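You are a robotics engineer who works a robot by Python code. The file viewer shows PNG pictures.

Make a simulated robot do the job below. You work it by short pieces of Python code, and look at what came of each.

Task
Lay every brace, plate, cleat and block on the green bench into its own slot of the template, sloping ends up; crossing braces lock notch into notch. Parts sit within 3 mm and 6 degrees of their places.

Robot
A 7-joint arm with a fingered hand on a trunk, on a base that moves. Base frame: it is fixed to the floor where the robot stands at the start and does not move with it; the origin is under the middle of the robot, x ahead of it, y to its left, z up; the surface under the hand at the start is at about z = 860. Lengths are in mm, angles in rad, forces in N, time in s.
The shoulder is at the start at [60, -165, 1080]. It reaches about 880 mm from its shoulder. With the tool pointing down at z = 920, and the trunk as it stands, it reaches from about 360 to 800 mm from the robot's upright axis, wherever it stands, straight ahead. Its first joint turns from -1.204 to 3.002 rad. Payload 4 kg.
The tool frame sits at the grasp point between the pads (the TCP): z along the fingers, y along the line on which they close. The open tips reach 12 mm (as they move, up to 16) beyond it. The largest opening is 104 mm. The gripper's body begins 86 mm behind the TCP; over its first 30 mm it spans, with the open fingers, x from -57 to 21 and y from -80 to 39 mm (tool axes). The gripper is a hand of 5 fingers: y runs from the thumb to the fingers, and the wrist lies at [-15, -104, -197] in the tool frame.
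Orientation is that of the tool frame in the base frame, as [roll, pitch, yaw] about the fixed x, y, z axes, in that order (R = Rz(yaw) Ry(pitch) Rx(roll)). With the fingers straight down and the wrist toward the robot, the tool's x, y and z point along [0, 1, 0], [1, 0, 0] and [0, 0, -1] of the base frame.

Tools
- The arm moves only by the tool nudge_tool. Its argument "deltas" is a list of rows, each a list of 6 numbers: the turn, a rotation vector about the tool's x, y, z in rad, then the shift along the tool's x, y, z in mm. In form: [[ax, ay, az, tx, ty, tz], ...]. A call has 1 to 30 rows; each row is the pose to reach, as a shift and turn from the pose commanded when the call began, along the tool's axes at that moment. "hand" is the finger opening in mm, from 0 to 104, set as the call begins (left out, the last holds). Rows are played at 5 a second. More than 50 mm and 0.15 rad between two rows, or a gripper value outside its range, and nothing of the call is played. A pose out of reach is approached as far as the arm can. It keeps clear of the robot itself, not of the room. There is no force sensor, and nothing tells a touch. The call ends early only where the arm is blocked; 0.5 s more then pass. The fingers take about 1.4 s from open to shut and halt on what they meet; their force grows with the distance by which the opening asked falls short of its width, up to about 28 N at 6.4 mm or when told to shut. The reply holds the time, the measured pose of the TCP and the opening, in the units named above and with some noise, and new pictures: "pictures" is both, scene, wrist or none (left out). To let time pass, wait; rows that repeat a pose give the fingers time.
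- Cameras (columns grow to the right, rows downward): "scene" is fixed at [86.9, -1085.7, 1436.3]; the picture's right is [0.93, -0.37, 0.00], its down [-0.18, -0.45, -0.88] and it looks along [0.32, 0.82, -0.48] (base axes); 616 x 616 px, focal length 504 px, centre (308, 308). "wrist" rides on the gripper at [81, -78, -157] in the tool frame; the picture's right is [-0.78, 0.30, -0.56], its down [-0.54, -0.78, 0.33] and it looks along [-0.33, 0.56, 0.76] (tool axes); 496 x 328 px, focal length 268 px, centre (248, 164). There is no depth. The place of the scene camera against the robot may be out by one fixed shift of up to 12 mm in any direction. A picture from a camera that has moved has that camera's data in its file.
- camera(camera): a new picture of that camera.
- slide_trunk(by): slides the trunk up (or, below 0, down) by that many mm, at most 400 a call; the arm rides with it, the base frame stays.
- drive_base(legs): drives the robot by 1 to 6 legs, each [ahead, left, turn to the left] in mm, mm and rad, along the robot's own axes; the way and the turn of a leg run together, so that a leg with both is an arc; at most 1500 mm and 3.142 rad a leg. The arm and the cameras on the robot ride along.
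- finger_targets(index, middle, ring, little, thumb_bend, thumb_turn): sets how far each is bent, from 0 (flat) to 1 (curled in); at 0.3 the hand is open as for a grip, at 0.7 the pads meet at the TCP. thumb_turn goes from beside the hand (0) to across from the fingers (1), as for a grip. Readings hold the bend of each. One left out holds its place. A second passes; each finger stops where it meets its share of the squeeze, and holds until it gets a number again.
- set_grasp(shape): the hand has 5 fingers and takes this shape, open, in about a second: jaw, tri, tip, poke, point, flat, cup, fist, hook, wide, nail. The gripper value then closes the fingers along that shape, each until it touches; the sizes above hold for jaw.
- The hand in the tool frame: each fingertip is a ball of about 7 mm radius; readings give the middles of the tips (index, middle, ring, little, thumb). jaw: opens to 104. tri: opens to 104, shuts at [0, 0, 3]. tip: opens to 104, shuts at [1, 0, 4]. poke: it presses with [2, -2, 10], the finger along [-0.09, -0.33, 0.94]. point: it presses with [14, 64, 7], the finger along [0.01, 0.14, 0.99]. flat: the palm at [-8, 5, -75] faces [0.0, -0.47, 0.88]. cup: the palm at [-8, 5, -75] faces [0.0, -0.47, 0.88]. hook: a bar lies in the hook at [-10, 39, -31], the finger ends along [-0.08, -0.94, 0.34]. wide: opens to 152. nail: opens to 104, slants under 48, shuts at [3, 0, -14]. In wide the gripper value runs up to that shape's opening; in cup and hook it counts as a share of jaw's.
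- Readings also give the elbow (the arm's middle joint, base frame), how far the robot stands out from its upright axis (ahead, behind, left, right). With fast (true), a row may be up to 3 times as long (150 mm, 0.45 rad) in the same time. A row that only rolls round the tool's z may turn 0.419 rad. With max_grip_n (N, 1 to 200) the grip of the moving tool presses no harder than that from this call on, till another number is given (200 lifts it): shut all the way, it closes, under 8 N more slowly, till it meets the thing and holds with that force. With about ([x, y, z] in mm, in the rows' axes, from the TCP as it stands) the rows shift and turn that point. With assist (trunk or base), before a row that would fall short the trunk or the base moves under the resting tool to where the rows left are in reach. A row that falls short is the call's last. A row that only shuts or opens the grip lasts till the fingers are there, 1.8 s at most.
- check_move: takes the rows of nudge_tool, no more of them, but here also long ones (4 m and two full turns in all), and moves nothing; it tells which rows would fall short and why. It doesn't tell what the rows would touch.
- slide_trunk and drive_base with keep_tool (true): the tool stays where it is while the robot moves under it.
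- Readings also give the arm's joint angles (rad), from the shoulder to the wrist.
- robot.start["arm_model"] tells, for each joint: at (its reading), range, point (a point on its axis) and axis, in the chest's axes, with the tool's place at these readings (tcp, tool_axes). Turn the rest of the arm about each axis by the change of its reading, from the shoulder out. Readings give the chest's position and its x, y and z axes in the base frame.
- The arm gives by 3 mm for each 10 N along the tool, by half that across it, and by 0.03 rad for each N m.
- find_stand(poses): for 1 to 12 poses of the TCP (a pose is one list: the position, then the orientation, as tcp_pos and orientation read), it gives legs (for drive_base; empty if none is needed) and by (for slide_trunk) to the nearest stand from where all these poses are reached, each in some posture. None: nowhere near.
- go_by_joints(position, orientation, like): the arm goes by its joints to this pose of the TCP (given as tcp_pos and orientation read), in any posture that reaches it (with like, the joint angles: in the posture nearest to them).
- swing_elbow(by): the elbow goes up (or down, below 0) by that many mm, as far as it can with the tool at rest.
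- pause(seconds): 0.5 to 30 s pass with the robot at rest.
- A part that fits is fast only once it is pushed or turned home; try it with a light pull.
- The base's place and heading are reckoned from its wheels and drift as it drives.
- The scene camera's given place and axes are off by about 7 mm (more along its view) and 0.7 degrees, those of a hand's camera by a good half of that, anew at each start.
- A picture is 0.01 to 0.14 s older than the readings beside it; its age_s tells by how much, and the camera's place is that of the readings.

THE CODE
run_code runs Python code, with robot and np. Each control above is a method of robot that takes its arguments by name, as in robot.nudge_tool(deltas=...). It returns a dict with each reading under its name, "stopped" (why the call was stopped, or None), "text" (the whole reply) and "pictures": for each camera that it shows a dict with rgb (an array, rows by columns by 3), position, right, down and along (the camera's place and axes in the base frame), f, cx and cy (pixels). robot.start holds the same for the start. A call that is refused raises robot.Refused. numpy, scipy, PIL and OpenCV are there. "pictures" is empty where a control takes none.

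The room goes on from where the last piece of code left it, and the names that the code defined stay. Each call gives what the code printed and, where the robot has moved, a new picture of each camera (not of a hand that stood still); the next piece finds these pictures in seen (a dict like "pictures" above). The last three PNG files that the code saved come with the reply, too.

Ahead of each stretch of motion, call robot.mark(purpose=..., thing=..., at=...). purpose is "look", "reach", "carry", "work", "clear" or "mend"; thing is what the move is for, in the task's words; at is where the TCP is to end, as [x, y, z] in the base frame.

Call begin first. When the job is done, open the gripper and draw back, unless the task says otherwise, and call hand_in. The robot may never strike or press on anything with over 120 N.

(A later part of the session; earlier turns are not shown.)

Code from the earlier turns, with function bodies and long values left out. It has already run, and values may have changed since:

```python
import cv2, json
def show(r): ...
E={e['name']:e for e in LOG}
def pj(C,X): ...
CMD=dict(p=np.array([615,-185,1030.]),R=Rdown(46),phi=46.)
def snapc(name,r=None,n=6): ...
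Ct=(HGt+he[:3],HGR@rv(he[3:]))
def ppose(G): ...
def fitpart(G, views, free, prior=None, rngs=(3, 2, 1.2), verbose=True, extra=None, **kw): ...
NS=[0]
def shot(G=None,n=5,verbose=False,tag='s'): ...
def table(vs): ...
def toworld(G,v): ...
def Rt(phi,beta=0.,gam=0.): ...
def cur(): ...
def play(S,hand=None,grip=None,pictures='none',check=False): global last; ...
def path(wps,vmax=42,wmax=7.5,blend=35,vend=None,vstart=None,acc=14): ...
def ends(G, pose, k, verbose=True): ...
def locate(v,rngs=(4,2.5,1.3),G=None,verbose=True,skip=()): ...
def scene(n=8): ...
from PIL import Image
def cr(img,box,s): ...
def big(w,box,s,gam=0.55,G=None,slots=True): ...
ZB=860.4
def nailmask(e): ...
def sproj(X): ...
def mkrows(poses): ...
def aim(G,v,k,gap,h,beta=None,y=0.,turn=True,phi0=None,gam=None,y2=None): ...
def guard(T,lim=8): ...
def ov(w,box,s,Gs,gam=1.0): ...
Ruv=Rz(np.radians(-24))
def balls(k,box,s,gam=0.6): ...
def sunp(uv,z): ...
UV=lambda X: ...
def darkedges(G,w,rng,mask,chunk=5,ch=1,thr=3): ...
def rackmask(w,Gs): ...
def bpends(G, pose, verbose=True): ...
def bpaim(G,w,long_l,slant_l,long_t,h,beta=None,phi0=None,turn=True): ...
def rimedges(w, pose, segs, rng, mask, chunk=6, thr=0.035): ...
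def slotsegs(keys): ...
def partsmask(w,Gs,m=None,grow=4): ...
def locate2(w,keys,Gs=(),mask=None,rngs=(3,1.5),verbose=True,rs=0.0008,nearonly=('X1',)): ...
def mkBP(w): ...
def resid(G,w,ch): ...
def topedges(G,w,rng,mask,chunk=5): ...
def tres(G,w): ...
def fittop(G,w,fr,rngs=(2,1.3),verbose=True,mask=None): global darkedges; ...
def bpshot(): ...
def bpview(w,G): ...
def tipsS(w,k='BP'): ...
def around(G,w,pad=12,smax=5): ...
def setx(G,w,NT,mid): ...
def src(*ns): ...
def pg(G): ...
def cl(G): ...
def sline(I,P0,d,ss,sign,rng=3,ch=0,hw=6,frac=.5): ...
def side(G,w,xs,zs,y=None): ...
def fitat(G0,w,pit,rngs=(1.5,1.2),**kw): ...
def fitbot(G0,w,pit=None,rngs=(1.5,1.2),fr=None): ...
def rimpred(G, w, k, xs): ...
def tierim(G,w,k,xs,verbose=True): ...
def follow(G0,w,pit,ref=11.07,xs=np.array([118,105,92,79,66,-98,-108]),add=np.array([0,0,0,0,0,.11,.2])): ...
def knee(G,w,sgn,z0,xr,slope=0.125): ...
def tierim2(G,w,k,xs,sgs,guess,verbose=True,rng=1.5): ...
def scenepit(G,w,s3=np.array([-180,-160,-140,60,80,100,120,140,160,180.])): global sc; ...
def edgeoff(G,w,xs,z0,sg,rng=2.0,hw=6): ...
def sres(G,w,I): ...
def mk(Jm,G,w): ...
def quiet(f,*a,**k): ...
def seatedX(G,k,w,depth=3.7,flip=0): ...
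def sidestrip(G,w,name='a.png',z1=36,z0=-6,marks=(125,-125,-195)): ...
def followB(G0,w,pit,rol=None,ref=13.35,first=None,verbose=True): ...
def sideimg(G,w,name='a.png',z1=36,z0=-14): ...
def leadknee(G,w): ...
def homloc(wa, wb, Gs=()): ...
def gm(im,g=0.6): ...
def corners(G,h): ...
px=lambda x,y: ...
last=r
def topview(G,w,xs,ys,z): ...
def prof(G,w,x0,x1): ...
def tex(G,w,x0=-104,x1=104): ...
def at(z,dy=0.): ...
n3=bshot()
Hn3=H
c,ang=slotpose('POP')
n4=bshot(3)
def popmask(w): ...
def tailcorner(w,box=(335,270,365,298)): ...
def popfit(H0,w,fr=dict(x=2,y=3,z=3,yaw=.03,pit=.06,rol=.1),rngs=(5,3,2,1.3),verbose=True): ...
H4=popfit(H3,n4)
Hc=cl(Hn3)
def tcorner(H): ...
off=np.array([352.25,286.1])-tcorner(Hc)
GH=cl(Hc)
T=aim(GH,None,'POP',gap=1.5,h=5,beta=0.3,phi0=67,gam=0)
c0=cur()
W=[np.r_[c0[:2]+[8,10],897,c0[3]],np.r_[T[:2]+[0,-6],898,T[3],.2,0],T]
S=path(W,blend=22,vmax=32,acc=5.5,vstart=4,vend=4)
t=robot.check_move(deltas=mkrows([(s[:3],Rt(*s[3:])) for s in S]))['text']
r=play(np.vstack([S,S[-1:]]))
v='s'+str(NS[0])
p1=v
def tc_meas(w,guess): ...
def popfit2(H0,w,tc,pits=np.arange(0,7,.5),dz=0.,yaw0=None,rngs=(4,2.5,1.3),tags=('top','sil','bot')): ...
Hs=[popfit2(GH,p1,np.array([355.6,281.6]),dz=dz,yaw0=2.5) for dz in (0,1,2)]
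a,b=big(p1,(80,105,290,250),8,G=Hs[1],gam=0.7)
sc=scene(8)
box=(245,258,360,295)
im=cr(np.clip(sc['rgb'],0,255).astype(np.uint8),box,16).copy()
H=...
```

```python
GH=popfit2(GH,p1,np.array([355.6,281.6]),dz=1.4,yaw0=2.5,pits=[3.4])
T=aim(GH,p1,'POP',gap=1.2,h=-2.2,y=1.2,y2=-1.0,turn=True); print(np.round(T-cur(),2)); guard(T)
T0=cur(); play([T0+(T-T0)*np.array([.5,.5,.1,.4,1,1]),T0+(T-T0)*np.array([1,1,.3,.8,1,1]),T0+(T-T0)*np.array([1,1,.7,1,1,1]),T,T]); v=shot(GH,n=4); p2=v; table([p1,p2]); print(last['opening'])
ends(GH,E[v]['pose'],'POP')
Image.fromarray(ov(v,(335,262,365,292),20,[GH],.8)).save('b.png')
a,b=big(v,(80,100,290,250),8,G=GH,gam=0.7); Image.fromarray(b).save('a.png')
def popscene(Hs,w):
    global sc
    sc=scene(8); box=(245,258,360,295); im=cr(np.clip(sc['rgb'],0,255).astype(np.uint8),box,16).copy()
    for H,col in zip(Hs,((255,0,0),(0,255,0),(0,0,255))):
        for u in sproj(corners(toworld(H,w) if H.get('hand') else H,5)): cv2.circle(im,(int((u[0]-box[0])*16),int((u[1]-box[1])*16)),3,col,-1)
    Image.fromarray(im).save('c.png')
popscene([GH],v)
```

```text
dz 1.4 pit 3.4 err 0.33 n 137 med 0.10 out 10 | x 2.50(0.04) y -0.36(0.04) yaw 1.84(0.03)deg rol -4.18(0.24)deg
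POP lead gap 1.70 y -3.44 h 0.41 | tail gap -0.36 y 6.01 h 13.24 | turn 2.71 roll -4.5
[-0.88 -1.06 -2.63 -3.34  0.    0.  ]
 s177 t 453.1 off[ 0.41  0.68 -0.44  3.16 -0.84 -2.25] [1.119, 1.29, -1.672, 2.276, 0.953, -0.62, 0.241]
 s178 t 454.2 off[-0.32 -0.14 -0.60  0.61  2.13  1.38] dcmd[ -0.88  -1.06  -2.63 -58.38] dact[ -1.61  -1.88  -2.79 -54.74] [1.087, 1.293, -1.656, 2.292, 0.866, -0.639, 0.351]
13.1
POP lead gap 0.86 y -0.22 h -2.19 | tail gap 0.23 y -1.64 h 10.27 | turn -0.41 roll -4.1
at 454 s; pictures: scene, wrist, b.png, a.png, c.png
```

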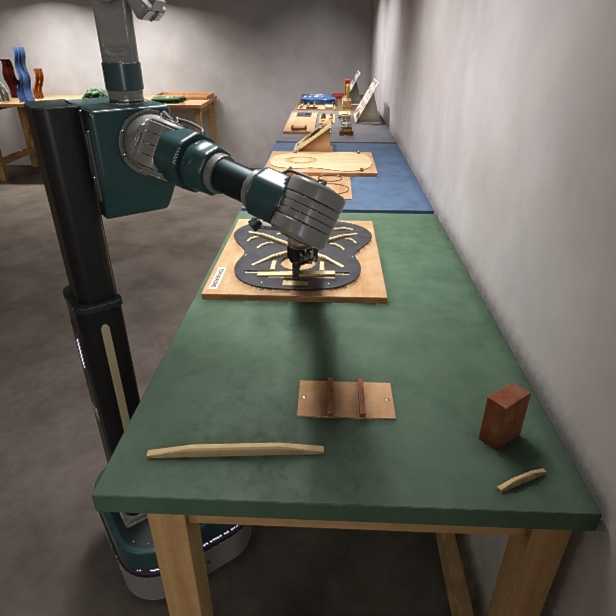

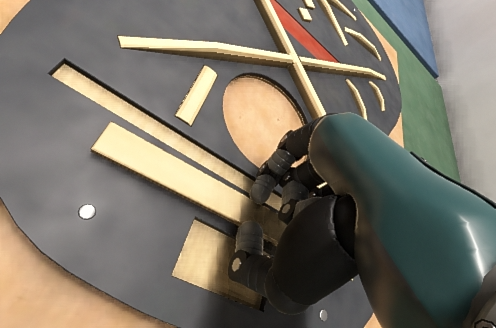

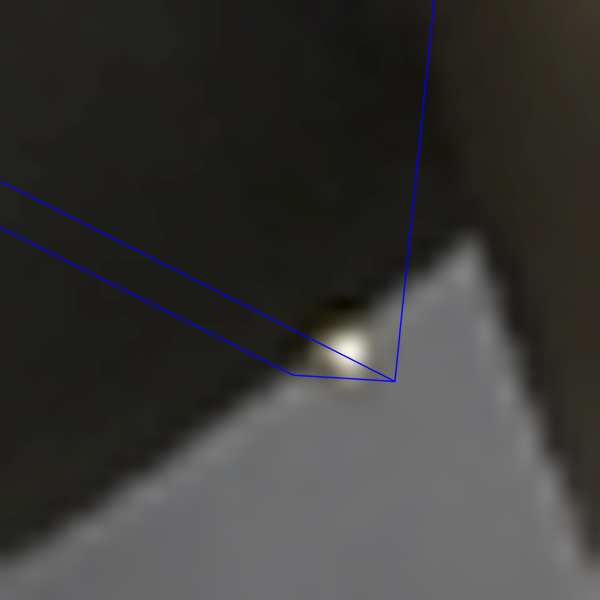

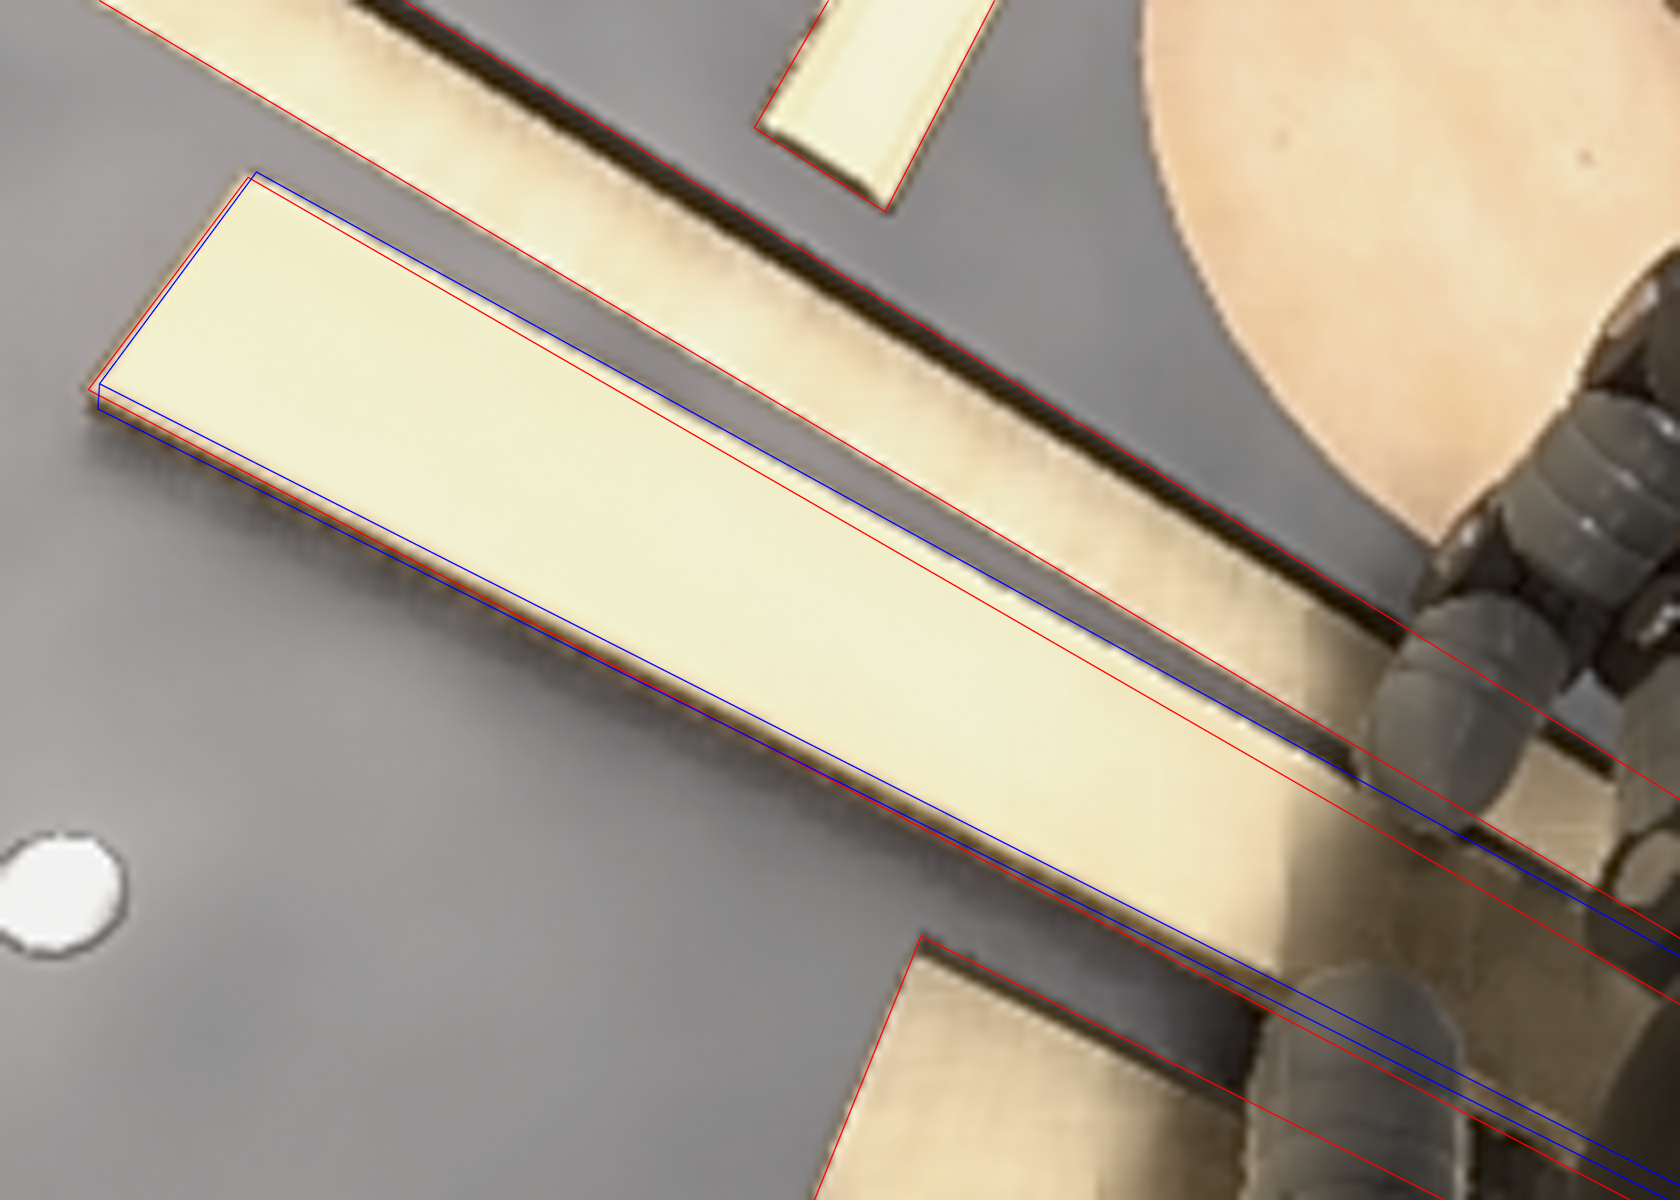

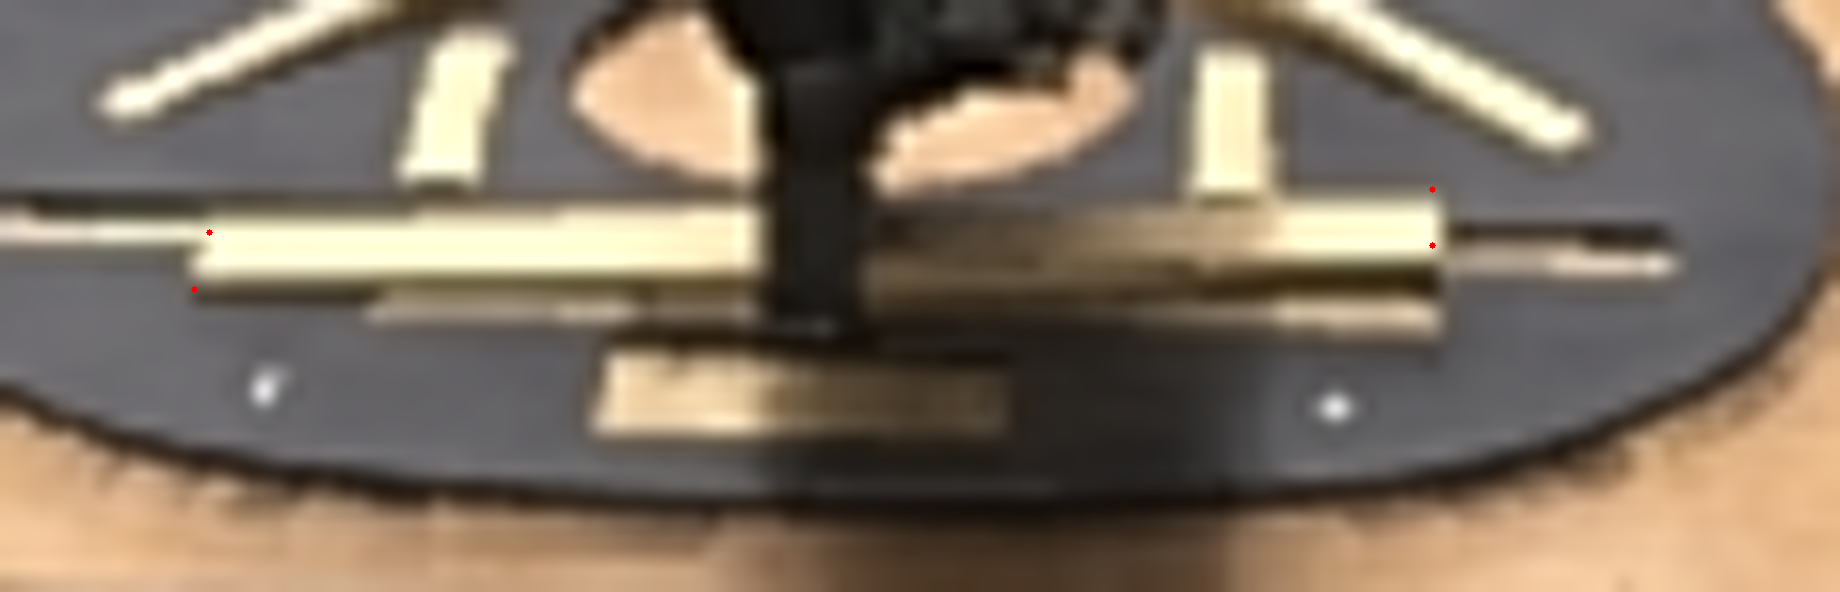

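```python
G=popfit2(GH,p2,np.array([352.8,280.8]),dz=0.2,pits=[1.6,1.9,2.2,2.5,2.8]); GH=G; o=ends(G,E[p2]['pose'],'POP',False)
T=aim(GH,p2,'POP',gap=1.3,h=-3.2,y=1.1,y2=-0.7,turn=True,beta=1.2); print(np.round(T-cur(),2)); guard(T)
T0=cur(); play([T0+(T-T0)*np.array([.5,.5,.3,.35,.3,1]),T0+(T-T0)*np.array([.85,.85,.6,.7,.6,1]),T,T,T]); v=shot(GH,n=4); p3=v; table([p2,p3]); print(last['opening'])
ends(GH,E[v]['pose'],'POP')
Image.fromarray(ov(v,(335,262,365,292),20,[GH],.8)).save('b.png')
a,b=big(v,(80,100,290,250),8,G=GH,gam=0.7); Image.fromarray(b).save('a.png'); popscene([GH],v)
```

```text
dz 0.2 pit 1.9 err 0.42 n 126 med 0.10 out 3 | x 2.47(0.03) y -0.62(0.04) yaw 2.69(0.03)deg rol -3.94(0.22)deg
POP lead gap 0.75 y -1.96 h 0.22 | tail gap 0.09 y -0.43 h 7.46 | turn 0.44 roll -3.9
[ 1.07  1.   -1.81 -0.96  0.9   0.  ]
 s178 t 454.2 off[-0.32 -0.14 -0.60  0.61  2.13  1.38] [1.087, 1.293, -1.656, 2.292, 0.866, -0.639, 0.351]
 s179 t 455.3 off[ 0.63  0.23 -1.01  3.46  3.00  2.40] dcmd[  1.07   1.00  -1.81 -16.71] dact[  2.01   1.37  -2.22 -15.70] [1.072, 1.285, -1.649, 2.293, 0.81, -0.649, 0.4]
13.2
POP lead gap 2.01 y 1.71 h -3.41 | tail gap -1.05 y 0.10 h 6.57 | turn -0.46 roll -4.0
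at 455 s; pictures: scene, wrist, b.png, a.png, c.png
```

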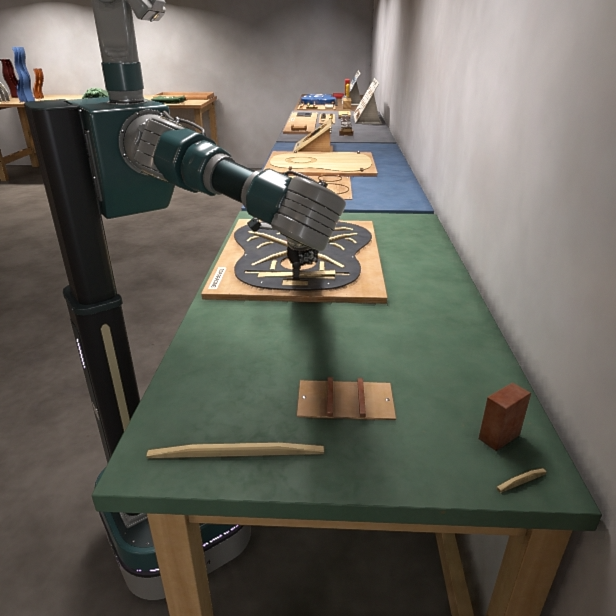

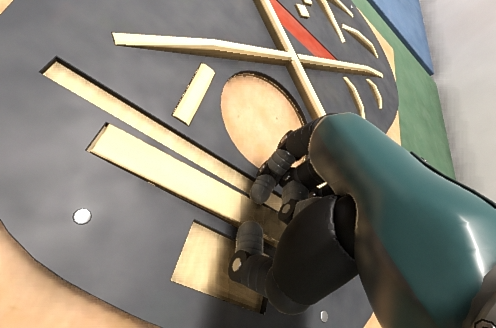

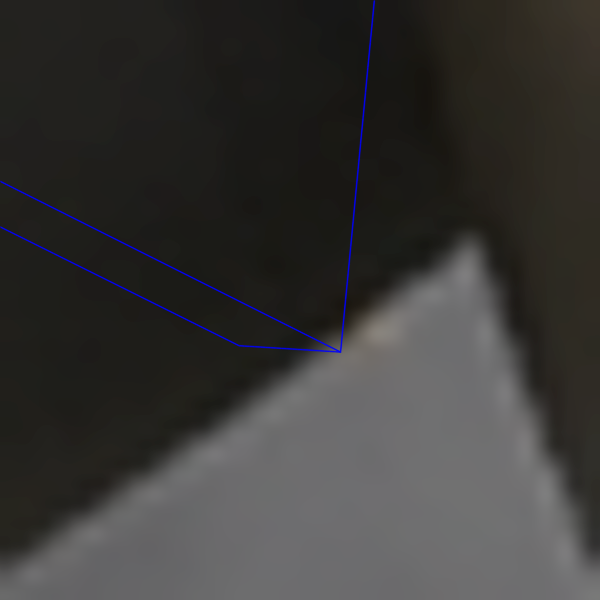

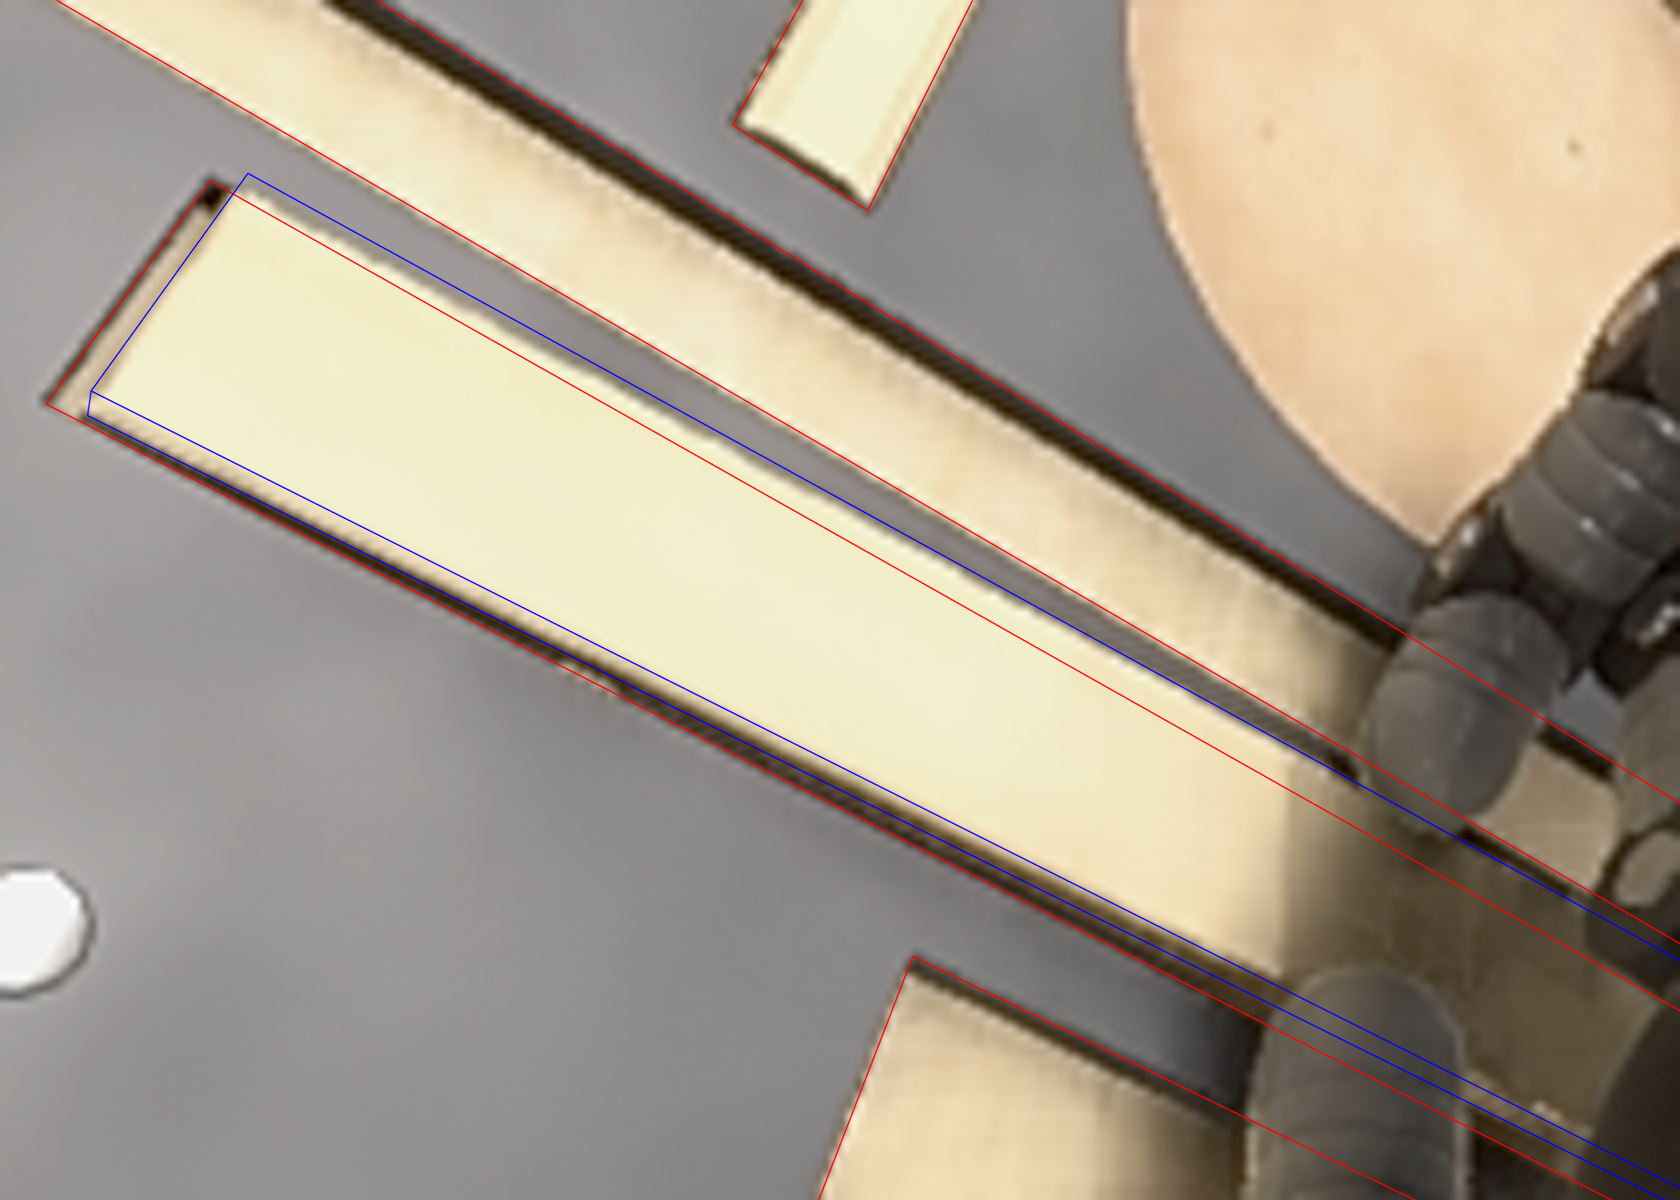

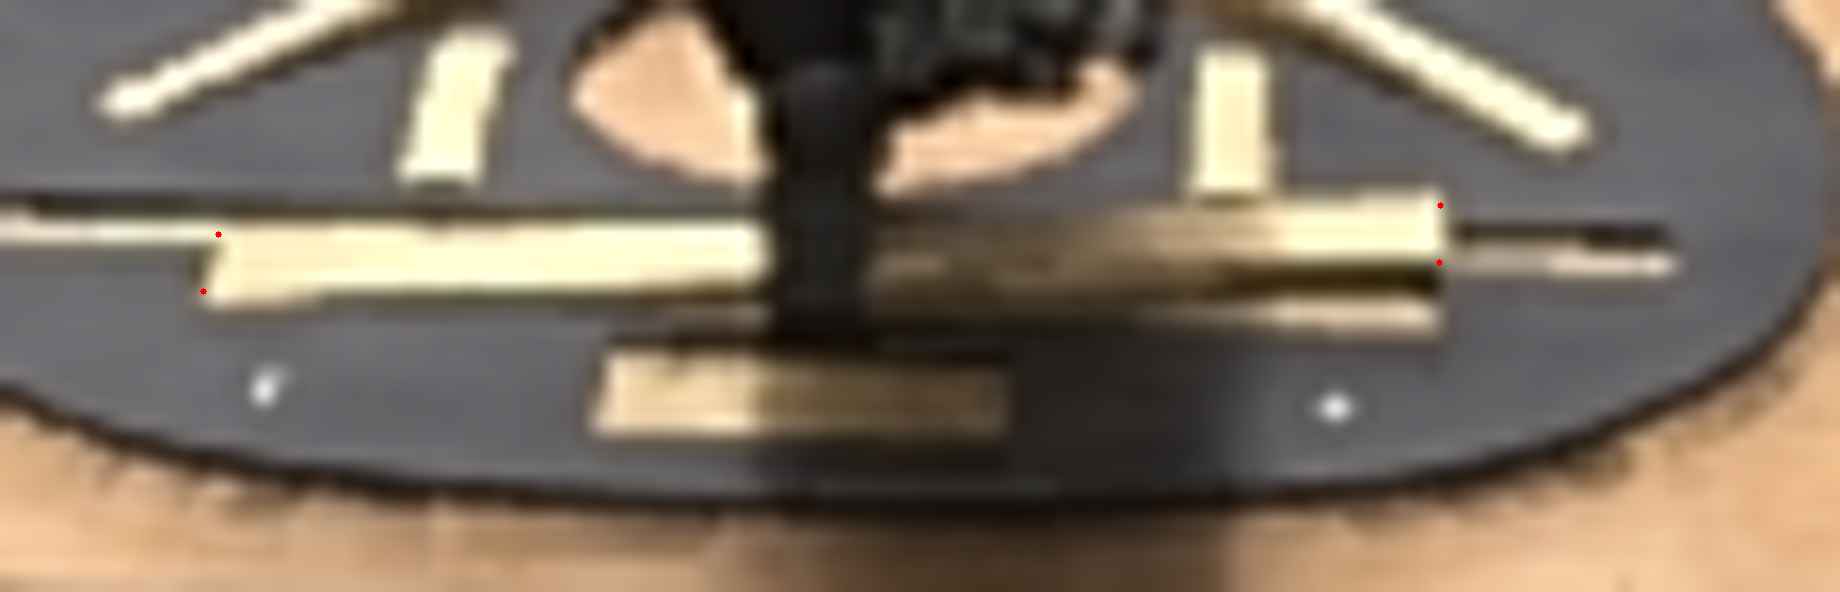

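```python
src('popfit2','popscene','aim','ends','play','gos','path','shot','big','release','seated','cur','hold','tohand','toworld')
print(CMD); print(cur()); pg(GH)
```

```text
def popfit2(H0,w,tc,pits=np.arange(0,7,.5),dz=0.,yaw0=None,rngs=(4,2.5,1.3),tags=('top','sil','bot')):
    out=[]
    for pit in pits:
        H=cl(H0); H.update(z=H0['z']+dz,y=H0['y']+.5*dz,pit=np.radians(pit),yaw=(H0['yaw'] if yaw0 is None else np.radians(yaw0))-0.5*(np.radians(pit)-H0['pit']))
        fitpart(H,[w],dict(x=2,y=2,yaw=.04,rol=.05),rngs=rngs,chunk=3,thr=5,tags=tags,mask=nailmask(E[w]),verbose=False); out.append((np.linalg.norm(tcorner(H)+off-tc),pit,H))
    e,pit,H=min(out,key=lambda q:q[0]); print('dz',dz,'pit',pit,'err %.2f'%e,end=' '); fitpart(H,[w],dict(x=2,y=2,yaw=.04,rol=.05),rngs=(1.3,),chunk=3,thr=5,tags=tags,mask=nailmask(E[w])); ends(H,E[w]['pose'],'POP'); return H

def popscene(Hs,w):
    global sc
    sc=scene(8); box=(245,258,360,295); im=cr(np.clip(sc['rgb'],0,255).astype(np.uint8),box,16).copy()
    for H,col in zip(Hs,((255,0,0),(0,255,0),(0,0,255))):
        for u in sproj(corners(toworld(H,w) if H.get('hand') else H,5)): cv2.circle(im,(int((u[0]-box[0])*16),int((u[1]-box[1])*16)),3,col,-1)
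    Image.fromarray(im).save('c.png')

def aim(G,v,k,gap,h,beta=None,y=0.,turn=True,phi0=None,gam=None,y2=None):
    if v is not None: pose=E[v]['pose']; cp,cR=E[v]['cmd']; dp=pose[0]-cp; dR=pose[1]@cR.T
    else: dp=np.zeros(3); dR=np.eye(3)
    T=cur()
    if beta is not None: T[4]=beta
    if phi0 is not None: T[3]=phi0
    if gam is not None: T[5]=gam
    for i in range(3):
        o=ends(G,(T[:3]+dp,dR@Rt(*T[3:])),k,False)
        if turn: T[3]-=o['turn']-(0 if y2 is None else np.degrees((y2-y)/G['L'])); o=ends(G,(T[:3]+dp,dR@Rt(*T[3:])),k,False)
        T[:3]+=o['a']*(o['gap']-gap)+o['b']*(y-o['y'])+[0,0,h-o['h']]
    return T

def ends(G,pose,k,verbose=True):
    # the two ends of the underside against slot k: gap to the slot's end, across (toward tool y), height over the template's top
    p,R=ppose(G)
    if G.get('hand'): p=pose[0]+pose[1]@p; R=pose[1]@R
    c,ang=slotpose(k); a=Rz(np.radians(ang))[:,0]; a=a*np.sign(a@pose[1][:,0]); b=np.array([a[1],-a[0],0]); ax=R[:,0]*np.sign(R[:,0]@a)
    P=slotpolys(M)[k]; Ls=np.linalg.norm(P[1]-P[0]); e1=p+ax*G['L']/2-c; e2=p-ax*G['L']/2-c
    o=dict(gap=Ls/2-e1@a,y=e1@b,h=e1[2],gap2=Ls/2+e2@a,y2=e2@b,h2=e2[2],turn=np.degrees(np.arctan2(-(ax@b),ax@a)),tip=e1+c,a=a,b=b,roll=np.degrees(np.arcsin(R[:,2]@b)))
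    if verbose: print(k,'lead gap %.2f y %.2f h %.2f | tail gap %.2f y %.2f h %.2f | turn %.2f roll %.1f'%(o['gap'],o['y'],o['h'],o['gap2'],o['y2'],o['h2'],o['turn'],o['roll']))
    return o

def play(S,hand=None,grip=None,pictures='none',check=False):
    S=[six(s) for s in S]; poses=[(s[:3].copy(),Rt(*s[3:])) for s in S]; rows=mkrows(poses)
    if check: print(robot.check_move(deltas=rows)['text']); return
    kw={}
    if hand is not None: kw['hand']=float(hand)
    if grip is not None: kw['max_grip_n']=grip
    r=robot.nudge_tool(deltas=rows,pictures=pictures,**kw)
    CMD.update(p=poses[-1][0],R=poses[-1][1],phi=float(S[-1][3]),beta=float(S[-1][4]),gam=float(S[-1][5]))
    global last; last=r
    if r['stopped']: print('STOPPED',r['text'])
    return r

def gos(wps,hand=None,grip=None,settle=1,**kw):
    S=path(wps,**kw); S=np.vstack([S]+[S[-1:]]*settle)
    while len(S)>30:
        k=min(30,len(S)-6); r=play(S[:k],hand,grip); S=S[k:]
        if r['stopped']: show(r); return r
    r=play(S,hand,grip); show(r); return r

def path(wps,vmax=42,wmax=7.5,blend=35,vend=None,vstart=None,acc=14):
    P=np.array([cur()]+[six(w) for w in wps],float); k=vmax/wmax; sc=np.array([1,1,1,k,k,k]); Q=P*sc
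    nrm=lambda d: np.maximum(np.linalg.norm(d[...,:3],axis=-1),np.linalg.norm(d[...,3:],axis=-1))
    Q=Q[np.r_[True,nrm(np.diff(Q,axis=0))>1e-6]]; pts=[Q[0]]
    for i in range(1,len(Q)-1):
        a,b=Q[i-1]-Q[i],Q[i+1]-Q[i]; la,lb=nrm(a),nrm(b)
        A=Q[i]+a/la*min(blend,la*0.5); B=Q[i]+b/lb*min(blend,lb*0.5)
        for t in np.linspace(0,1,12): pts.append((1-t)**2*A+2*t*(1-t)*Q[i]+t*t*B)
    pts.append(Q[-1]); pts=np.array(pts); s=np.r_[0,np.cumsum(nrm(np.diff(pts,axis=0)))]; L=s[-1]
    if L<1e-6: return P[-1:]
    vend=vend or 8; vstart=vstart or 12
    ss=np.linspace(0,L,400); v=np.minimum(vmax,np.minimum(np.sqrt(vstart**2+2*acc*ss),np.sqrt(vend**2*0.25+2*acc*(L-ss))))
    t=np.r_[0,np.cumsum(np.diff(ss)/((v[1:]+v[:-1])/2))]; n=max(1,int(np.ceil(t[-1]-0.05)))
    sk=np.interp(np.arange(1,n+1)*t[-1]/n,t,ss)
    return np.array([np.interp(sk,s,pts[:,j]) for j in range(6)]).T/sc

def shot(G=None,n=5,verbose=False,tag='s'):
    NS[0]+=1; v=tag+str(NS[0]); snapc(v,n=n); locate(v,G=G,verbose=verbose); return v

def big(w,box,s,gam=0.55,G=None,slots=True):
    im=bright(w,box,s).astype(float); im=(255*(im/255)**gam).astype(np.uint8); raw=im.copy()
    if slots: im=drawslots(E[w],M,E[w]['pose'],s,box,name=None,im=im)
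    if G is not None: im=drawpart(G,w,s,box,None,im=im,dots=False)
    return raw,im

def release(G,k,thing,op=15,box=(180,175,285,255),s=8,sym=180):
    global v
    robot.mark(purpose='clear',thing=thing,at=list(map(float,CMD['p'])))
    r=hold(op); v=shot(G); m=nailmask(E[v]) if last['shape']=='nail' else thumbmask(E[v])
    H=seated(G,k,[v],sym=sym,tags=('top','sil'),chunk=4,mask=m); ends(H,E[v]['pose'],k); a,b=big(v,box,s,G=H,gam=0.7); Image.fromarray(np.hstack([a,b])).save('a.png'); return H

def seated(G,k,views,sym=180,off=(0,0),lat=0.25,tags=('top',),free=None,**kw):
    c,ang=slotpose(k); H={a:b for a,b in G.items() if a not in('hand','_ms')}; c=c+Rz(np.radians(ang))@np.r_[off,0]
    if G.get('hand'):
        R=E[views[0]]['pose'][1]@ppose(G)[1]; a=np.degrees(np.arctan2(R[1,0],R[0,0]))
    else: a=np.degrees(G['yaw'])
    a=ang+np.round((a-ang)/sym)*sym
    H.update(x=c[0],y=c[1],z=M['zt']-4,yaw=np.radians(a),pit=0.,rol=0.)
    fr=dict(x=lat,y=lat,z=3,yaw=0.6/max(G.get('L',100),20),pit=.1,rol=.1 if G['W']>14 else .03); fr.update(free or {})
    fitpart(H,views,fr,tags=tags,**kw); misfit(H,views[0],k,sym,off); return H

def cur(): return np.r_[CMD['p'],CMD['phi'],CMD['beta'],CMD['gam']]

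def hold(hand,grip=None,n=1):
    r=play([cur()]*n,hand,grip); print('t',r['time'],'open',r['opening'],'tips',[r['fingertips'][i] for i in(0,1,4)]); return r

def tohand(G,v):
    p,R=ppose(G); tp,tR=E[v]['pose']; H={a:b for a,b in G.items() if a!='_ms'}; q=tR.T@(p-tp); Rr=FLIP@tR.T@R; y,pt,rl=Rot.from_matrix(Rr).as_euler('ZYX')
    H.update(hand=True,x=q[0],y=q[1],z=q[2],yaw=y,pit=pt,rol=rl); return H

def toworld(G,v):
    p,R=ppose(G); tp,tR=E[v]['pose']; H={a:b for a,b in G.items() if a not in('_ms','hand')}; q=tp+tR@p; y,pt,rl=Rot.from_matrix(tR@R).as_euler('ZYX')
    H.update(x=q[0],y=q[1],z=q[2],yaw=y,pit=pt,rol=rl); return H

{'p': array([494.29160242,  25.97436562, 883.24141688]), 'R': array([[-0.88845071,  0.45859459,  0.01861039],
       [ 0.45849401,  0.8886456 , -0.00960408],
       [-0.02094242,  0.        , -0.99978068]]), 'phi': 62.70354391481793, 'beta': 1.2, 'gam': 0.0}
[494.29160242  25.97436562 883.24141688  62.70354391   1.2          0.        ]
at 455 s; pictures: none, as the robot has not moved
```

```python
print(pg(GH))
H1=popfit2(GH,p3,np.array([354,278.7]),dz=0.,pits=np.arange(1.5,4,.25))
H2=popfit2(GH,p3,np.array([354,278.7]),dz=0.3,pits=np.arange(1.5,4,.25))
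print(pg(H1)); print(pg(H2))
popscene([H1],p3)
a,b=big(p3,(80,100,290,250),8,G=H1,gam=.7); Image.fromarray(b).save('a.png'); Image.fromarray(a).save('b.png')
```

```text
{'x': 2.47, 'y': -0.62, 'z': -5.33, 'yaw': 0.05, 'L': 200.0, 'W': 18.8, 'H': 4.81, 'hand': 1.0, 'pit': 0.03, 'rol': -0.07, '_ms': '..'}
dz 0.0 pit 3.0 err 0.65 n 153 med 0.12 out 22 | x 3.86(0.03) y -0.78(0.04) yaw 2.95(0.03)deg rol -4.26(0.22)deg
POP lead gap 0.73 y 1.18 h -5.35 | tail gap 0.45 y 0.47 h 8.47 | turn -0.20 roll -4.3
dz 0.3 pit 3.25 err 0.59 n 149 med 0.13 out 20 | x 3.96(0.03) y -0.59(0.04) yaw 2.86(0.03)deg rol -4.75(0.23)deg
POP lead gap 0.67 y 1.54 h -6.08 | tail gap 0.57 y 0.50 h 8.60 | turn -0.30 roll -4.8
{'x': 3.86, 'y': -0.78, 'z': -5.33, 'yaw': 0.05, 'L': 200.0, 'W': 18.8, 'H': 4.81, 'hand': 1.0, 'pit': 0.05, 'rol': -0.07, '_ms': '..'}
{'x': 3.96, 'y': -0.59, 'z': -5.03, 'yaw': 0.05, 'L': 200.0, 'W': 18.8, 'H': 4.81, 'hand': 1.0, 'pit': 0.06, 'rol': -0.08, '_ms': '..'}
at 455 s; pictures: c.png, a.png, b.png
```

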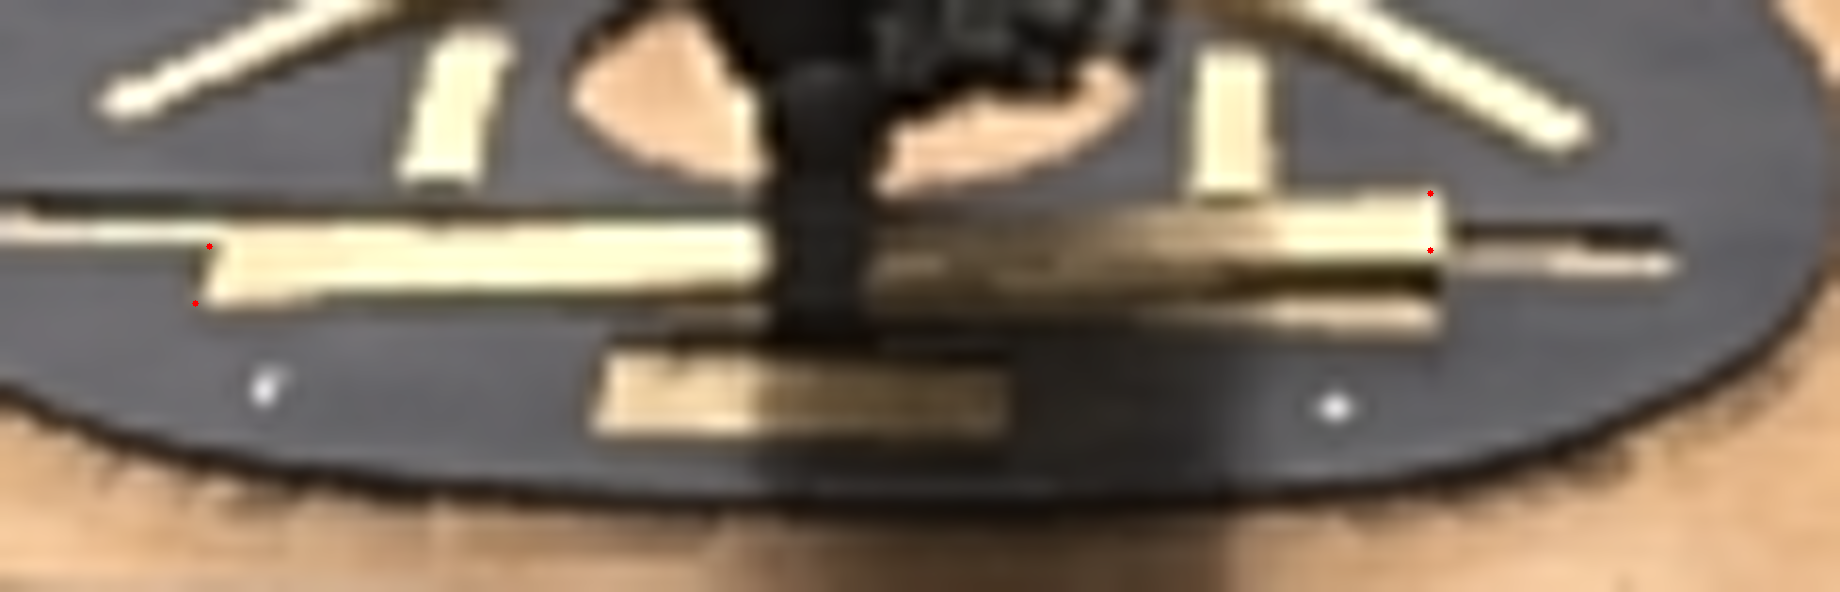

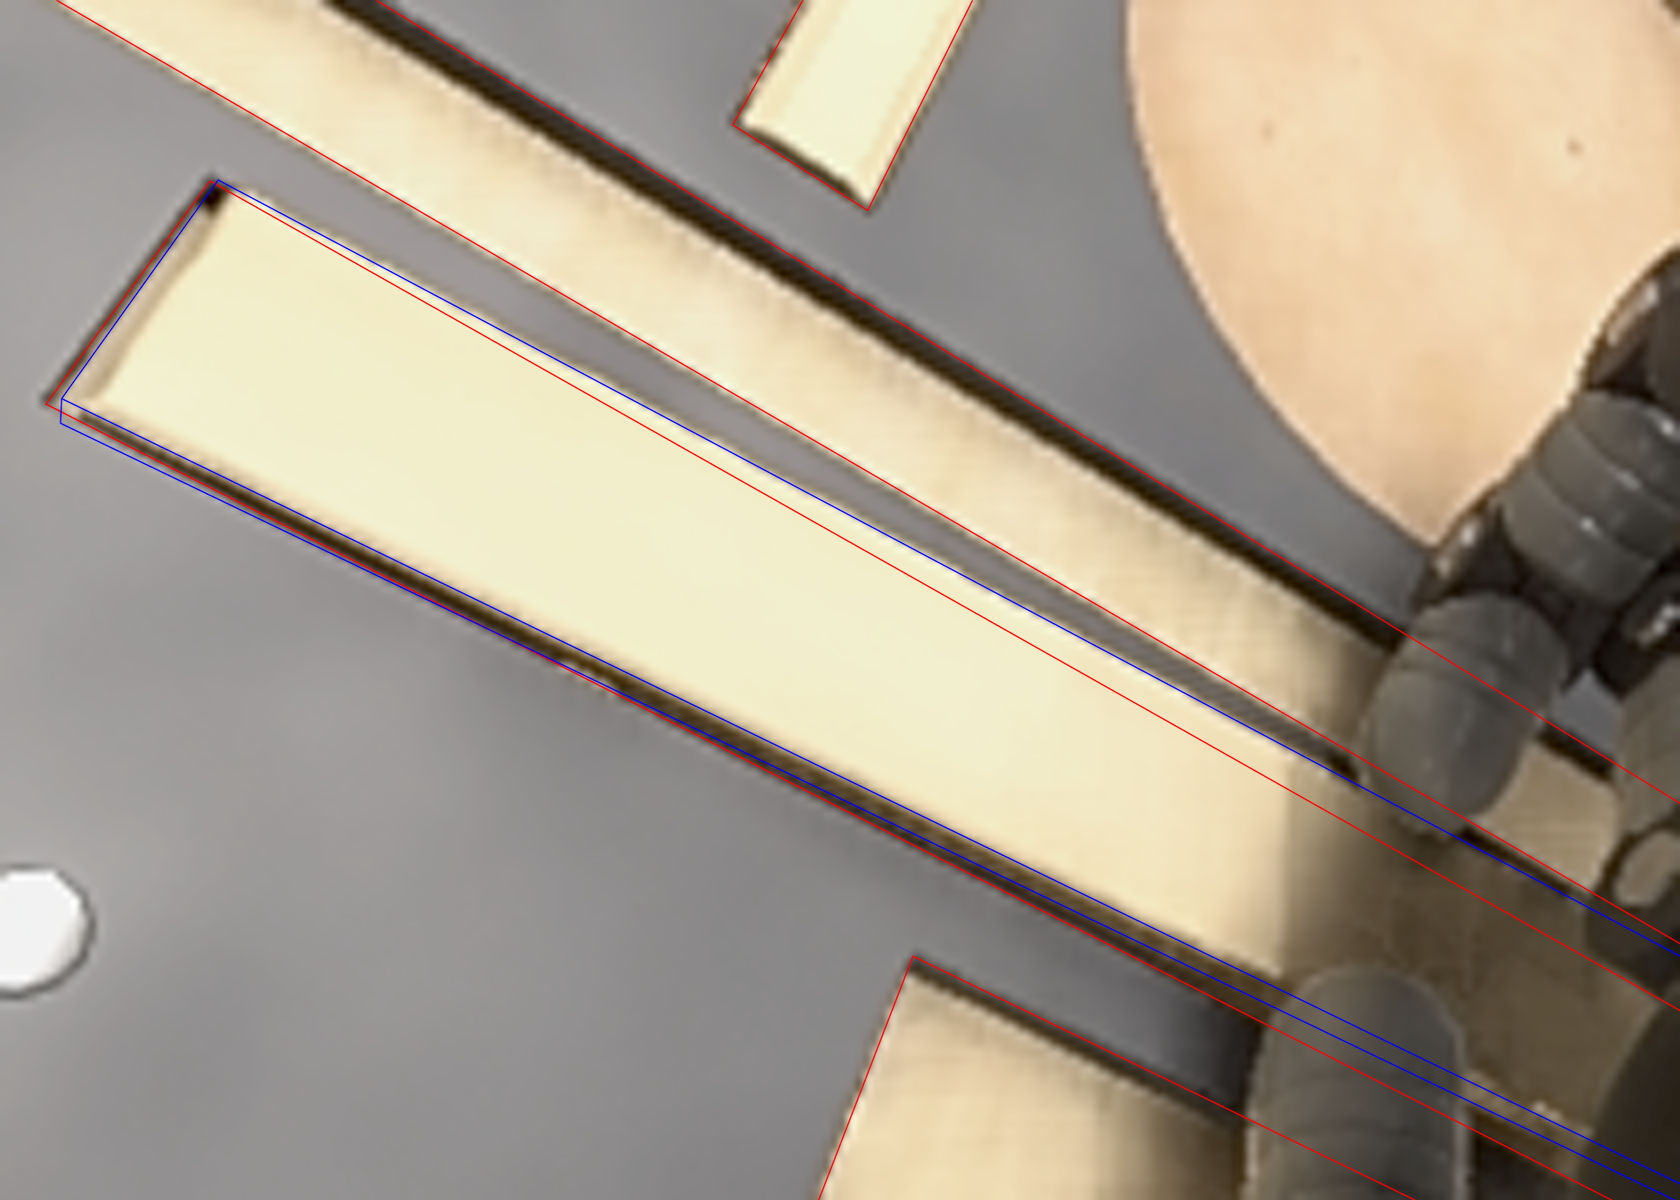

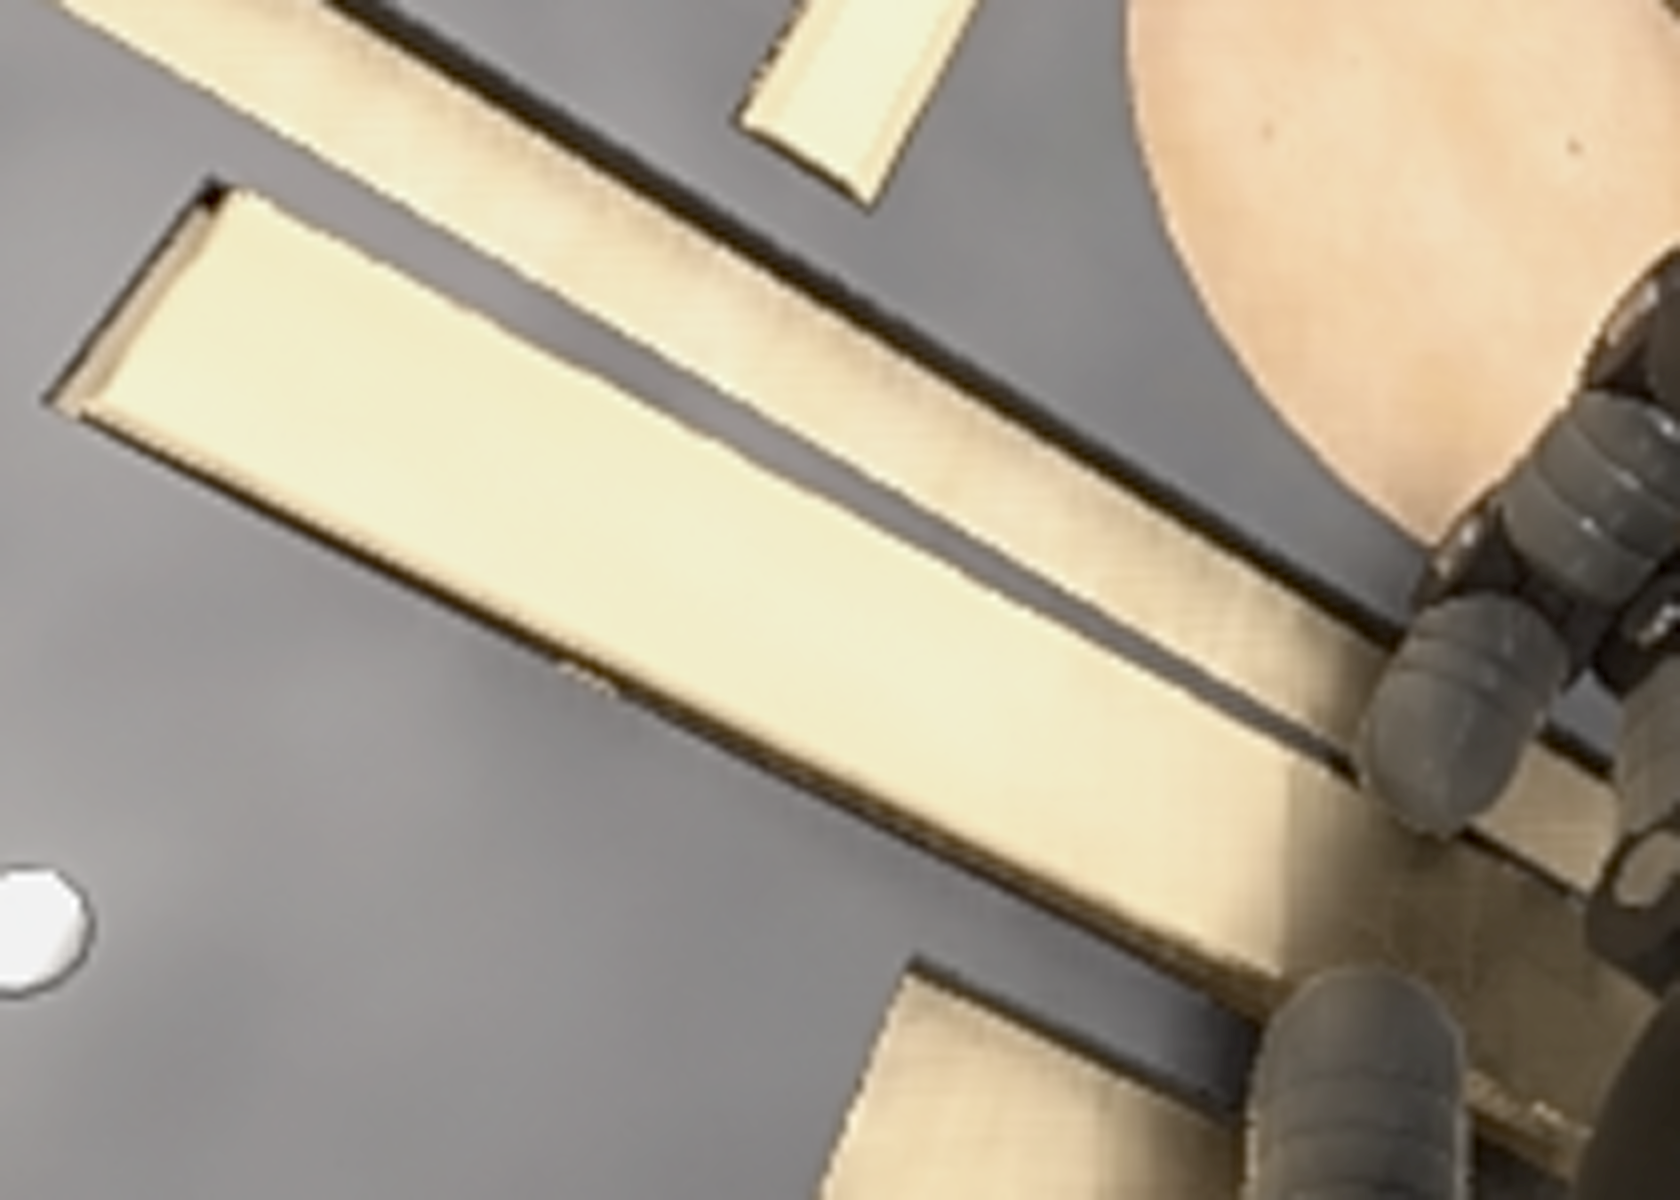

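```python
o=ends(GH,E[p3]['pose'],'POP')
T0=cur(); T1=T0.copy(); T1[:3]+=o['a']*2.7+o['b']*(-0.8)+[0,0,-0.3]; T1[3]+=0.25
T2=T1.copy(); T2[2]-=1.5; T2[4]=0.4
robot.mark(purpose='carry',thing='popsicle plate',at=list(map(float,T2[:3])))
S=[T0+(T1-T0)*t for t in (.33,.67,1)]+[T1+(T2-T1)*t for t in(.5,1,1,1)]
r=play(S); show(r)
p4=shot(GH)
a,b=big(p4,(80,100,290,250),8,G=None,gam=.7); Image.fromarray(b).save('a.png'); Image.fromarray(a).save('b.png')
popscene([GH],p4); ends(GH,E[p4]['pose'],'POP')
```

```text
POP lead gap 2.01 y 1.71 h -3.41 | tail gap -1.05 y 0.10 h 6.57 | turn -0.46 roll -4.0
t 456.8 tcp [492.5  25.7 881.7] phi 62.81 z-ax [ 0.01  -0.003 -1.   ] open 13.0 stopped None
  q [1.066, 1.286, -1.649, 2.297, 0.812, -0.644, 0.403] elbow [367.8, -362.1, 1188.4] chest [98.5, 68.9, 1245.2]
POP lead gap -0.50 y 1.05 h -3.63 | tail gap 1.40 y -1.03 h 4.89 | turn -0.60 roll -4.0
at 457 s; pictures: scene, wrist, a.png, b.png, c.png
```

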